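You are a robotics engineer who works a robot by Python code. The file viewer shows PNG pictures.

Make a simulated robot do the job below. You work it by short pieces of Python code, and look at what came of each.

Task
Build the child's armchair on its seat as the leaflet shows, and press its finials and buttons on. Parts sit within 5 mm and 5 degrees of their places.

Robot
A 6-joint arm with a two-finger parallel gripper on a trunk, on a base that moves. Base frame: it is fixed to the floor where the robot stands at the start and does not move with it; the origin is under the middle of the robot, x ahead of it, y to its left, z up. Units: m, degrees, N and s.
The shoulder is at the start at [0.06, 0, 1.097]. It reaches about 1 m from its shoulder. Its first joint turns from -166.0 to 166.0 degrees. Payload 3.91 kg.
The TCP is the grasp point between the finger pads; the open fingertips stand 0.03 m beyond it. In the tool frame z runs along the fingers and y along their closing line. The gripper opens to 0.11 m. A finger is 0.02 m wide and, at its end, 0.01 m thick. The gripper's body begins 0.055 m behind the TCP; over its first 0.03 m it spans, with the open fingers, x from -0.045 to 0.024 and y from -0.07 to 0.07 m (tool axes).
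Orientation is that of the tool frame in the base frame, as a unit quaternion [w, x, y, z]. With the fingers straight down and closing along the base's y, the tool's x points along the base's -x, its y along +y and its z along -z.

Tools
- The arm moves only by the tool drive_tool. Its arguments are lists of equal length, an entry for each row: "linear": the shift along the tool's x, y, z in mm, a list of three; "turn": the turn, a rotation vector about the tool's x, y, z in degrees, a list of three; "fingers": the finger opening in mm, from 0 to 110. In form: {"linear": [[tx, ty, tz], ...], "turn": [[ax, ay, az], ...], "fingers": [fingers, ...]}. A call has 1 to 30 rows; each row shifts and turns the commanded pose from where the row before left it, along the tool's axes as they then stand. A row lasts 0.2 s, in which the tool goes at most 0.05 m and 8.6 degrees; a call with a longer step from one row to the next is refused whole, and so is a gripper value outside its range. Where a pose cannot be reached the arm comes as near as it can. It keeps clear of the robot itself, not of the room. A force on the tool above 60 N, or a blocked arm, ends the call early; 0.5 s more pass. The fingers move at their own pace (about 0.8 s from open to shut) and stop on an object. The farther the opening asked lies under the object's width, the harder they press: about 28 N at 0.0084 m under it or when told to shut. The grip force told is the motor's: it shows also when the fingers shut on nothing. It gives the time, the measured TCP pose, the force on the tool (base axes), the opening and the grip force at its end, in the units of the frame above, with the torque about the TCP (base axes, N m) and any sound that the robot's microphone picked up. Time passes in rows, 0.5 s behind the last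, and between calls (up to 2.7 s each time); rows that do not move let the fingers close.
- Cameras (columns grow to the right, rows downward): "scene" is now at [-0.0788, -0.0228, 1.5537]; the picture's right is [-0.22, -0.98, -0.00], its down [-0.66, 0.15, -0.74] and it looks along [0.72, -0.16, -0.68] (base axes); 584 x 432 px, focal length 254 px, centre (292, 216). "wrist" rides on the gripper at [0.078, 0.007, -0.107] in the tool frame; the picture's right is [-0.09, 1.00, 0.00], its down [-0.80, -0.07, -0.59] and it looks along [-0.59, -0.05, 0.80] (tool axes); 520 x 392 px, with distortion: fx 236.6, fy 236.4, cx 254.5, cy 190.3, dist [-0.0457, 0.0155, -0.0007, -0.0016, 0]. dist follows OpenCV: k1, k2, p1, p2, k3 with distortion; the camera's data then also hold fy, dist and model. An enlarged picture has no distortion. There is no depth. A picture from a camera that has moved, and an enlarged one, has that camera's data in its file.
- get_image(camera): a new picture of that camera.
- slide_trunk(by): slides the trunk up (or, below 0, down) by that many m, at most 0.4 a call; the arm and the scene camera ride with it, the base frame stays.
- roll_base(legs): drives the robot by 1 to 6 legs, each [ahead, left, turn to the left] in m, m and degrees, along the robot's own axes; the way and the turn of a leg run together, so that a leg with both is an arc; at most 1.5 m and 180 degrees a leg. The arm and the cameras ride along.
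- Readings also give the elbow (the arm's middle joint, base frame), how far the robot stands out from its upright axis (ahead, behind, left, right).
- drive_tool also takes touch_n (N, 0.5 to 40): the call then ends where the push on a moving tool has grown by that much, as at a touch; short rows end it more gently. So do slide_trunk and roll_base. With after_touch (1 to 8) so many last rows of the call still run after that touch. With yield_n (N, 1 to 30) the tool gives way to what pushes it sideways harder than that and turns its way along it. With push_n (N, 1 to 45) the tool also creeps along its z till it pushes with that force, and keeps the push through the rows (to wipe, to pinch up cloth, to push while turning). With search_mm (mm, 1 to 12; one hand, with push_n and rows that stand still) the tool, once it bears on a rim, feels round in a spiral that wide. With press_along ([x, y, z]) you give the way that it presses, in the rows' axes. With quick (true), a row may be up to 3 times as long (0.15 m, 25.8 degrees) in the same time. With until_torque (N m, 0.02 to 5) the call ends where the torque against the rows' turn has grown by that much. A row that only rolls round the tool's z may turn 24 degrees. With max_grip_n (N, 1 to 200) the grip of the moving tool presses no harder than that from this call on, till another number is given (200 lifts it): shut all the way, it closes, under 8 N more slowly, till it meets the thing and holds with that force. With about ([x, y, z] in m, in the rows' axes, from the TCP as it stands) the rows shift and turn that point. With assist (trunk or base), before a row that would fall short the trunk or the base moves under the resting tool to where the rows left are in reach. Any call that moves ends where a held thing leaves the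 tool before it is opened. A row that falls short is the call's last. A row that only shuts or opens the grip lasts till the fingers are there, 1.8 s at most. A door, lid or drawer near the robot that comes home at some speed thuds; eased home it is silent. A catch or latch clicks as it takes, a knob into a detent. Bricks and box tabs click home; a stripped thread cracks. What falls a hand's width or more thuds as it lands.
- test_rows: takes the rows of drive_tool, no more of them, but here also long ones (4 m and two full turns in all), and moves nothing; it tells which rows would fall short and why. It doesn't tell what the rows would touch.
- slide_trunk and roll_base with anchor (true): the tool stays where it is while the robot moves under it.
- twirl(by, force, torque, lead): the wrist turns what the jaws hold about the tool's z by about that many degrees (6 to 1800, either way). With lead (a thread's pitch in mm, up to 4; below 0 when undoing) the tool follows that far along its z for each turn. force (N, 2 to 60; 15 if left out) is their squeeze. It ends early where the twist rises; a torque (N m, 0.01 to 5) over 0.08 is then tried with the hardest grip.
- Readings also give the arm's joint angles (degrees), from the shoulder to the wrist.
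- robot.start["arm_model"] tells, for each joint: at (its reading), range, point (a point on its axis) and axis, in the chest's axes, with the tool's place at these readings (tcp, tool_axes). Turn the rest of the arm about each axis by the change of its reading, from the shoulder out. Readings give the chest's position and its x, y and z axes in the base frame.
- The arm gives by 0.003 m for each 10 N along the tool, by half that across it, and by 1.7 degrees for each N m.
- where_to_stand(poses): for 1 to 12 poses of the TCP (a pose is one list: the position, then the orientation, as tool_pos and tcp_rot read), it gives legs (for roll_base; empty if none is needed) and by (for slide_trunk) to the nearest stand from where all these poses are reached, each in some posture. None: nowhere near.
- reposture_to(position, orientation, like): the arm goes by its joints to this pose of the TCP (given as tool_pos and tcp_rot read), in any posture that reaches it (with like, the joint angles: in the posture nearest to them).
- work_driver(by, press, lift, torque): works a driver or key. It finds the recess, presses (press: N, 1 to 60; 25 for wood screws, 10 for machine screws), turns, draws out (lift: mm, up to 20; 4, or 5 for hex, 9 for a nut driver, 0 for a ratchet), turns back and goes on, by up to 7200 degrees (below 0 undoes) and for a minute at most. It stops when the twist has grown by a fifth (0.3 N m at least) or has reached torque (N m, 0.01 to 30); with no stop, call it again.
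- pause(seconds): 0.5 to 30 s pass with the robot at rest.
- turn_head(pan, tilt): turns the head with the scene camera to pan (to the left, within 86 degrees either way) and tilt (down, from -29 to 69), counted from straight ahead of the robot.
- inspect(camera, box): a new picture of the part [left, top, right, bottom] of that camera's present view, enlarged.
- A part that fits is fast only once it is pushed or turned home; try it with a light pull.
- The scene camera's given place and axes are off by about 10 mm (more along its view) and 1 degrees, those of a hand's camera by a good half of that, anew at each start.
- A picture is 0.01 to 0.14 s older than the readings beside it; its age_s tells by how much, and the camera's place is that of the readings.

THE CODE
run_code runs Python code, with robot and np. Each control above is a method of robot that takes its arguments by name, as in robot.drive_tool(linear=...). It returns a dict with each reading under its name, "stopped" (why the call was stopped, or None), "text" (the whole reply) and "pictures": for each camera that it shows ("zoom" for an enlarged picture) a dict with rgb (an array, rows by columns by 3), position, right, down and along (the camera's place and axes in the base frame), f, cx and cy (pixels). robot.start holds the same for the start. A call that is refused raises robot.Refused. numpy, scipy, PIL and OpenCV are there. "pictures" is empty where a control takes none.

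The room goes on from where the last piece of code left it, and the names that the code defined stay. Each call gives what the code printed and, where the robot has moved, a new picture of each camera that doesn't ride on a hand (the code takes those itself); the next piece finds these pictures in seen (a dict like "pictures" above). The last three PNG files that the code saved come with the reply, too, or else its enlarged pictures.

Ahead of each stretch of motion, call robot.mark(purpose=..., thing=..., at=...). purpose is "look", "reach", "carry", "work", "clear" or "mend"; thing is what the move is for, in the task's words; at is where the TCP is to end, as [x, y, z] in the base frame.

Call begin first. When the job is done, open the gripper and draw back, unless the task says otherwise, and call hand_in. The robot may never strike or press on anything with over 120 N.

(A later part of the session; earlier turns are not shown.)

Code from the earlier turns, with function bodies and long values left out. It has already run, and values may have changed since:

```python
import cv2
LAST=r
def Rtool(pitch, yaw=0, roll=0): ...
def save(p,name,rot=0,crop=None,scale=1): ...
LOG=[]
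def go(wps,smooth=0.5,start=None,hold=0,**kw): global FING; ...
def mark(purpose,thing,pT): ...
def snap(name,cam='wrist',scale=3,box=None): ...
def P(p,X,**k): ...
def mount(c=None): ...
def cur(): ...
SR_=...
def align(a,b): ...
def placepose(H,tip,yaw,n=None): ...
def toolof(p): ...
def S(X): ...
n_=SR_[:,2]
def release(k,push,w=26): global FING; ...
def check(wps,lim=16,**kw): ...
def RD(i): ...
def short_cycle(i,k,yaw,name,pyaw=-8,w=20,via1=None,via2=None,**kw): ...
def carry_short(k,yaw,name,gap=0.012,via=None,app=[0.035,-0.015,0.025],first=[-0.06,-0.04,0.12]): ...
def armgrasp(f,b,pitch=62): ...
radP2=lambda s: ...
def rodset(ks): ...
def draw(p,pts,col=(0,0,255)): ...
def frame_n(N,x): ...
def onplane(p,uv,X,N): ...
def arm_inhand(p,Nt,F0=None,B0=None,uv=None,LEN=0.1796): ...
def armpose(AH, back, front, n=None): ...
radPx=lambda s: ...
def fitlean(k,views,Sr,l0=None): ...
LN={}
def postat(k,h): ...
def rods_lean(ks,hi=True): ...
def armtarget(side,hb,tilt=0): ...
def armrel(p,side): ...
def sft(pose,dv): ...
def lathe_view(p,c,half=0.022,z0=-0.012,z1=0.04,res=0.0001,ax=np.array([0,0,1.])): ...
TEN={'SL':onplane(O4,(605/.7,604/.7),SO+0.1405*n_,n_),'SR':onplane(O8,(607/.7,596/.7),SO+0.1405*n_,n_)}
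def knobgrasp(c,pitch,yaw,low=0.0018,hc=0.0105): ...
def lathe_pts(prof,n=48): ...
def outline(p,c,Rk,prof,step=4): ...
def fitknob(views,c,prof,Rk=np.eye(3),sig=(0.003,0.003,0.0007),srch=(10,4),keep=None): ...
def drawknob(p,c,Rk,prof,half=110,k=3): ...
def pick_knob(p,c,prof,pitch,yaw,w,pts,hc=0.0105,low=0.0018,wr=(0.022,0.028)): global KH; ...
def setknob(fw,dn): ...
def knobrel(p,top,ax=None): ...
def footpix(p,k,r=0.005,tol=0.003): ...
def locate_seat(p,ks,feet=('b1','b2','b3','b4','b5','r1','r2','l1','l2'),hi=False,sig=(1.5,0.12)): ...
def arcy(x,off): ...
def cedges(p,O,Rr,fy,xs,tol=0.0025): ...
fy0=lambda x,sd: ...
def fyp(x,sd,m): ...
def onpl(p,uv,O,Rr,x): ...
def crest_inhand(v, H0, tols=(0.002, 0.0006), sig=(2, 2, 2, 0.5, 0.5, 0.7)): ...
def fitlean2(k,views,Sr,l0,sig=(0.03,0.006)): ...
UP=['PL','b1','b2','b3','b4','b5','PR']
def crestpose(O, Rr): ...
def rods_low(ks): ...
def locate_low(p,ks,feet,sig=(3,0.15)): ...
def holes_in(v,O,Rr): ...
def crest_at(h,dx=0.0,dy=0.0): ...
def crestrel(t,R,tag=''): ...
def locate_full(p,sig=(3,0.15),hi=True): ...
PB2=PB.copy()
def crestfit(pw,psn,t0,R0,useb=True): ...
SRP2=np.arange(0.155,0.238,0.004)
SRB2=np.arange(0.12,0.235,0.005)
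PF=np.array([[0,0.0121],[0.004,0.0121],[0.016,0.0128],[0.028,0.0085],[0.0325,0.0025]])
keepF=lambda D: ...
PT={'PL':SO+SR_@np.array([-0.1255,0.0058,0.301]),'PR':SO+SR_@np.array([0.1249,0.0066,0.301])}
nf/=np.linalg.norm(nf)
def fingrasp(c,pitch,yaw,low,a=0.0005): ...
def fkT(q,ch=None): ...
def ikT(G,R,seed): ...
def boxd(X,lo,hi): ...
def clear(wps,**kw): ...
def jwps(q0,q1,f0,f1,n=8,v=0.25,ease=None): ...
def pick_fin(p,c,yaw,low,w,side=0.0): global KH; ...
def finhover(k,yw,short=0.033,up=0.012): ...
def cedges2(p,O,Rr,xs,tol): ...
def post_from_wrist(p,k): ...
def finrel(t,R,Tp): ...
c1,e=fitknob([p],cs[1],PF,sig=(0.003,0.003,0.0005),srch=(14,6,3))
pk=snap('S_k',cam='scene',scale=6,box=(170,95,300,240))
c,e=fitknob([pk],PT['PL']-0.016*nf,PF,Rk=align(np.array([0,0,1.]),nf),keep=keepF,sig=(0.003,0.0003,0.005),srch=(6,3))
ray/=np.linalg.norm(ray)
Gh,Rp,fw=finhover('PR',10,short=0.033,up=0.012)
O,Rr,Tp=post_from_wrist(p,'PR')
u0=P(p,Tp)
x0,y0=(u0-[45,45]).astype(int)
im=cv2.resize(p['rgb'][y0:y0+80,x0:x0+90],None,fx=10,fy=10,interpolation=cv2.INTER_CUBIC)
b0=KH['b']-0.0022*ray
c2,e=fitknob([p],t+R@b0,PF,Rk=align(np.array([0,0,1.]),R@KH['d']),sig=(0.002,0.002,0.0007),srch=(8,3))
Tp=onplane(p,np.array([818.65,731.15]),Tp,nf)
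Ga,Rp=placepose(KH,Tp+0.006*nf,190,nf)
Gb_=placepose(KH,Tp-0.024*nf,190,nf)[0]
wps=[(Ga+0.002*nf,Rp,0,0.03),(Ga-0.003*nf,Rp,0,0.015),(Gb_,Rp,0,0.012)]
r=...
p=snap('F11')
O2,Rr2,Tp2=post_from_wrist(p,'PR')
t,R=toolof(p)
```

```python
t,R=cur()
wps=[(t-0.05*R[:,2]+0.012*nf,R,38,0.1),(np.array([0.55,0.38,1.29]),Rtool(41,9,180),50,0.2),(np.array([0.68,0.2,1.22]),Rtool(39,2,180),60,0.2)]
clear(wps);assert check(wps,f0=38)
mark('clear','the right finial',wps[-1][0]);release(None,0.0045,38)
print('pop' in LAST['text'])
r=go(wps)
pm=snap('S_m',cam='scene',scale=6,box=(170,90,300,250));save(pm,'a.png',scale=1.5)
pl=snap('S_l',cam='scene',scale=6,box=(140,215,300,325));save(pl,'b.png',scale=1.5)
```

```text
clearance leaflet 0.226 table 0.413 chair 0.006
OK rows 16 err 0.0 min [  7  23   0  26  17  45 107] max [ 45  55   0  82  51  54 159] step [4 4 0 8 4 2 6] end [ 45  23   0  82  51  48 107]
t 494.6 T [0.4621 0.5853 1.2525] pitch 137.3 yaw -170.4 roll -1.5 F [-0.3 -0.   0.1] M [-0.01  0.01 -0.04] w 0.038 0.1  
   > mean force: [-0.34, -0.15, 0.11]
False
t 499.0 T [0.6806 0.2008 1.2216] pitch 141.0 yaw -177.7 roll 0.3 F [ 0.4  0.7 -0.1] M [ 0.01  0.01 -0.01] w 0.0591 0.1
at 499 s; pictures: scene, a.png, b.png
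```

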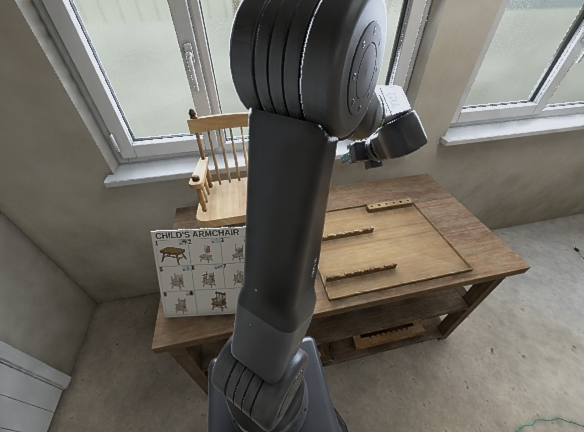

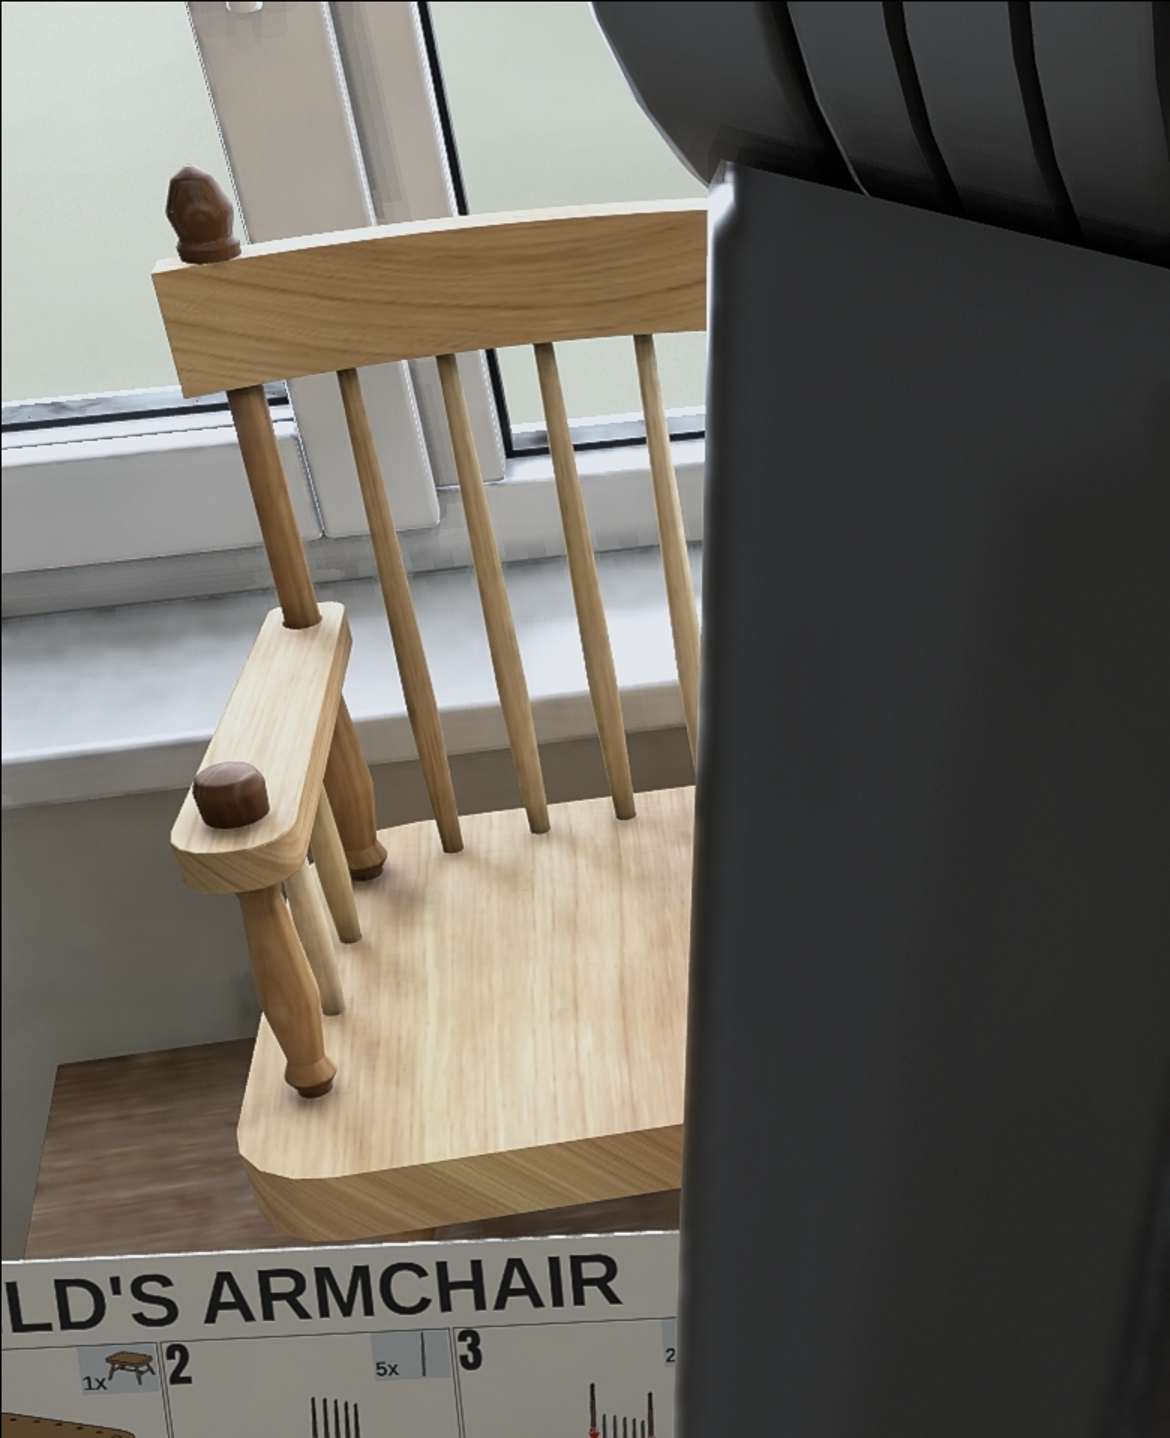

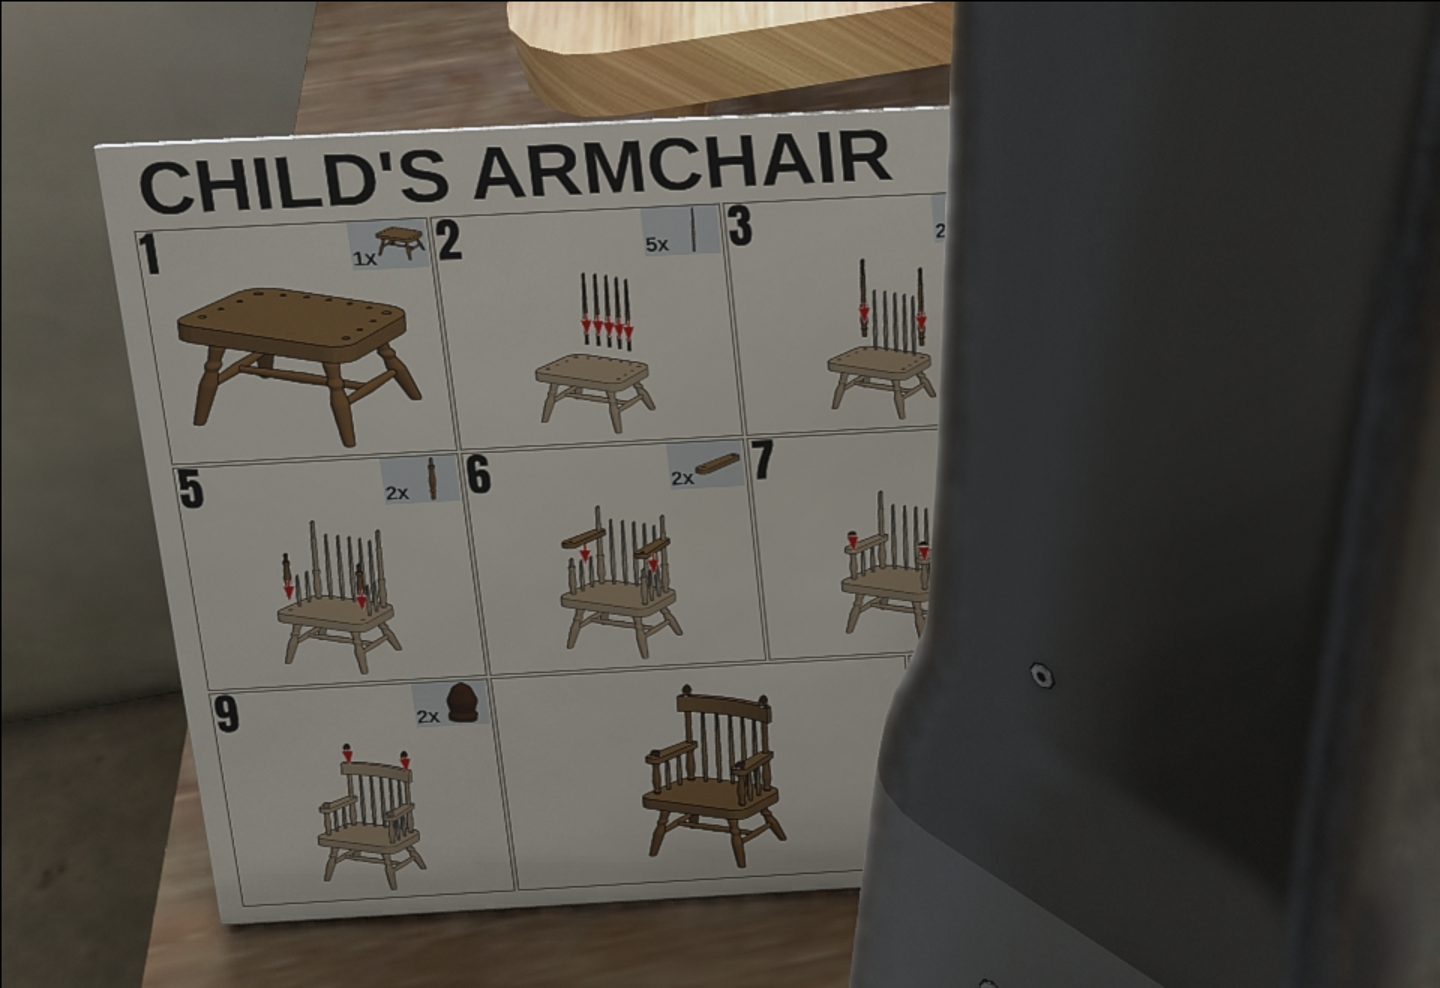

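```python
wps=[(np.array([0.77,0.08,1.03]),Rtool(37,-6,180),60,0.2)]
clear(wps);assert check(wps)
mark('clear','the finished chair',wps[-1][0]);r=go(wps)
pm=snap('S_m',cam='scene',scale=6,box=(170,90,300,250));save(pm,'a.png',scale=1.5)
locate_low(pm,['b1','b2','b3','b4','b5','l1','l2'],['b1','b2','b3','b4','b5','l1','l2'])
PF2=np.array([[0,0.0121],[0.004,0.0121],[0.0172,0.013],[0.0285,0.0088],[0.0345,0.001]]);Rk=align(np.array([0,0,1.]),nf);ims=[]
for k in('PL','PR'):
    c,e=fitknob([pm],PT[k]-0.016*nf,PF2,Rk=Rk,keep=keepF,sig=(0.003,0.0003,0.005),srch=(6,3));print('finial',k,S(c),e);ims.append(drawknob(pm,c,Rk,PF2,half=50,k=4))
for k in('SL','SR'):
    c,e=fitknob([pm],TEN[k]-0.011*n_,PB2,Rk=SR_,sig=(0.002,0.0003,0.005),srch=(6,3));print('button',k,S(c),e);ims.append(drawknob(pm,c,SR_,PB2,half=50,k=4))
save(np.hstack(ims),'b.png')
for k in UP: fitlean2(k,[pm],SRP2 if k[0]=='P' else SRB2,LN[k],sig=(0.03,0.002))
print([(l['clock'],x) for l in LOG for x in l['text'].split('\n') if x.startswith('heard')])
```

```text
clearance leaflet 0.191 table 0.224 chair 0.218
OK rows 9 err 0.0 min [46 24  0 82 51 45 65] max [ 66  42   0  90  75  48 105] step [3 3 0 2 4 1 7] end [66 42  0 90 75 46 65]
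t 501.2 T [0.7683 0.0789 1.0301] pitch 142.9 yaw 173.7 roll -0.2 F [-0.4  0.1  0.1] M [ 0.02 -0.02  0.02] w 0.0591 0.0  
located: rods [10, 10, 10, 10, 10, 10, 8] feet ['b1', 'b2', 'b3', 'b4', 'b5', 'l1', 'l2'] [-0.93 -0.12 -0.6  -0.02 -0.01  0.06] cost 5.6
finial PL [-124.5784    6.4289  285.2868] 0.21
finial PR [125.3438   6.2384 285.4626] 0.2
button SL [-139.7872 -176.5546  128.2329] 0.5
button SR [ 139.7049 -176.4409  128.3002] 0.38
PL lean mrad [-1.6 20.9] [21] med 0.36
b1 lean mrad [ 0.8 16. ] [23] med 0.43
b2 lean mrad [-1.5 15.8] [23] med 0.42
b3 lean mrad [-1.  16.2] [23] med 0.39
b4 lean mrad [ 5.9 17.5] [23] med 0.49
b5 lean mrad [ 3.9 17.1] [18] med 0.38
PR lean mrad [ 2.1 21.4] [19] med 0.44
[(357.7, 'heard: snap'), (380.0, 'heard: snap'), (382.8, 'heard: pop'), (397.1, 'heard: snap'), (469.3, 'heard: snap'), (492.6, 'heard: snap')]
at 501 s; pictures: scene, a.png, b.png
```

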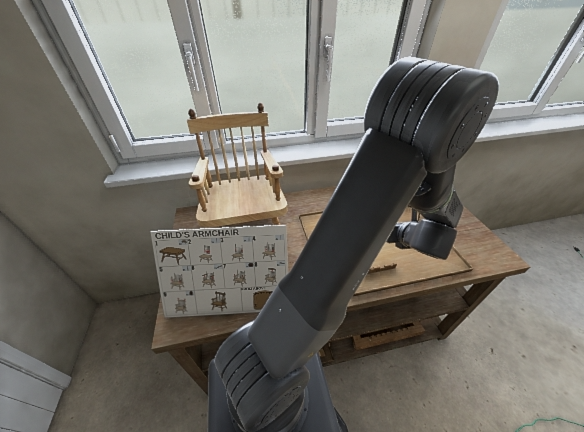

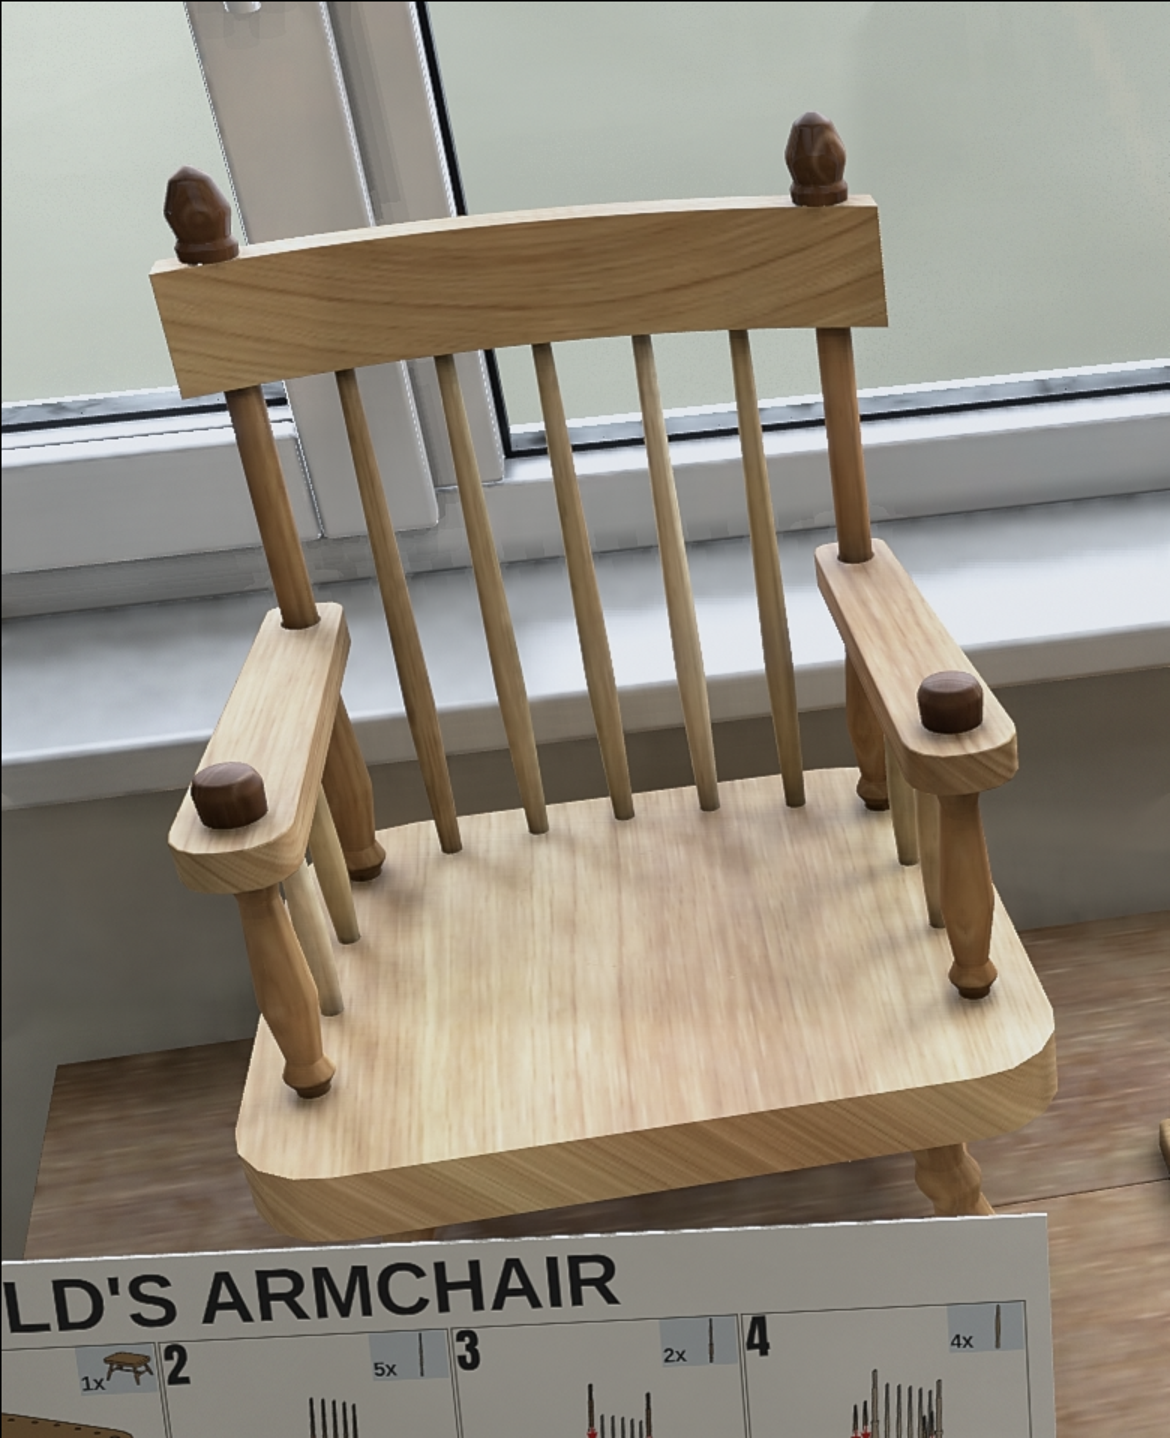

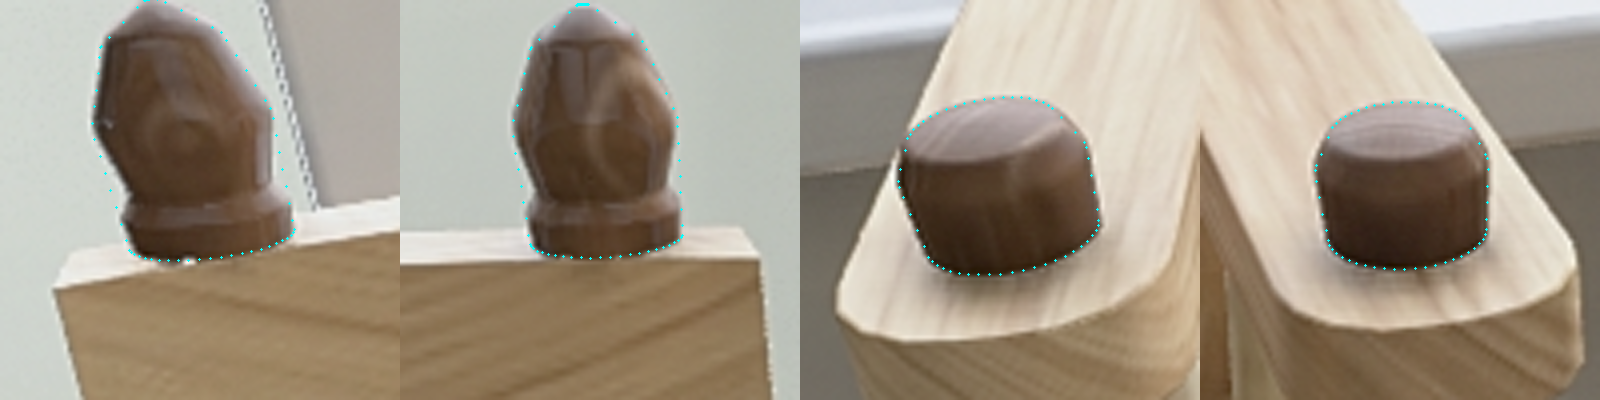

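Request:
hand_in()

```text
Handed in.
```

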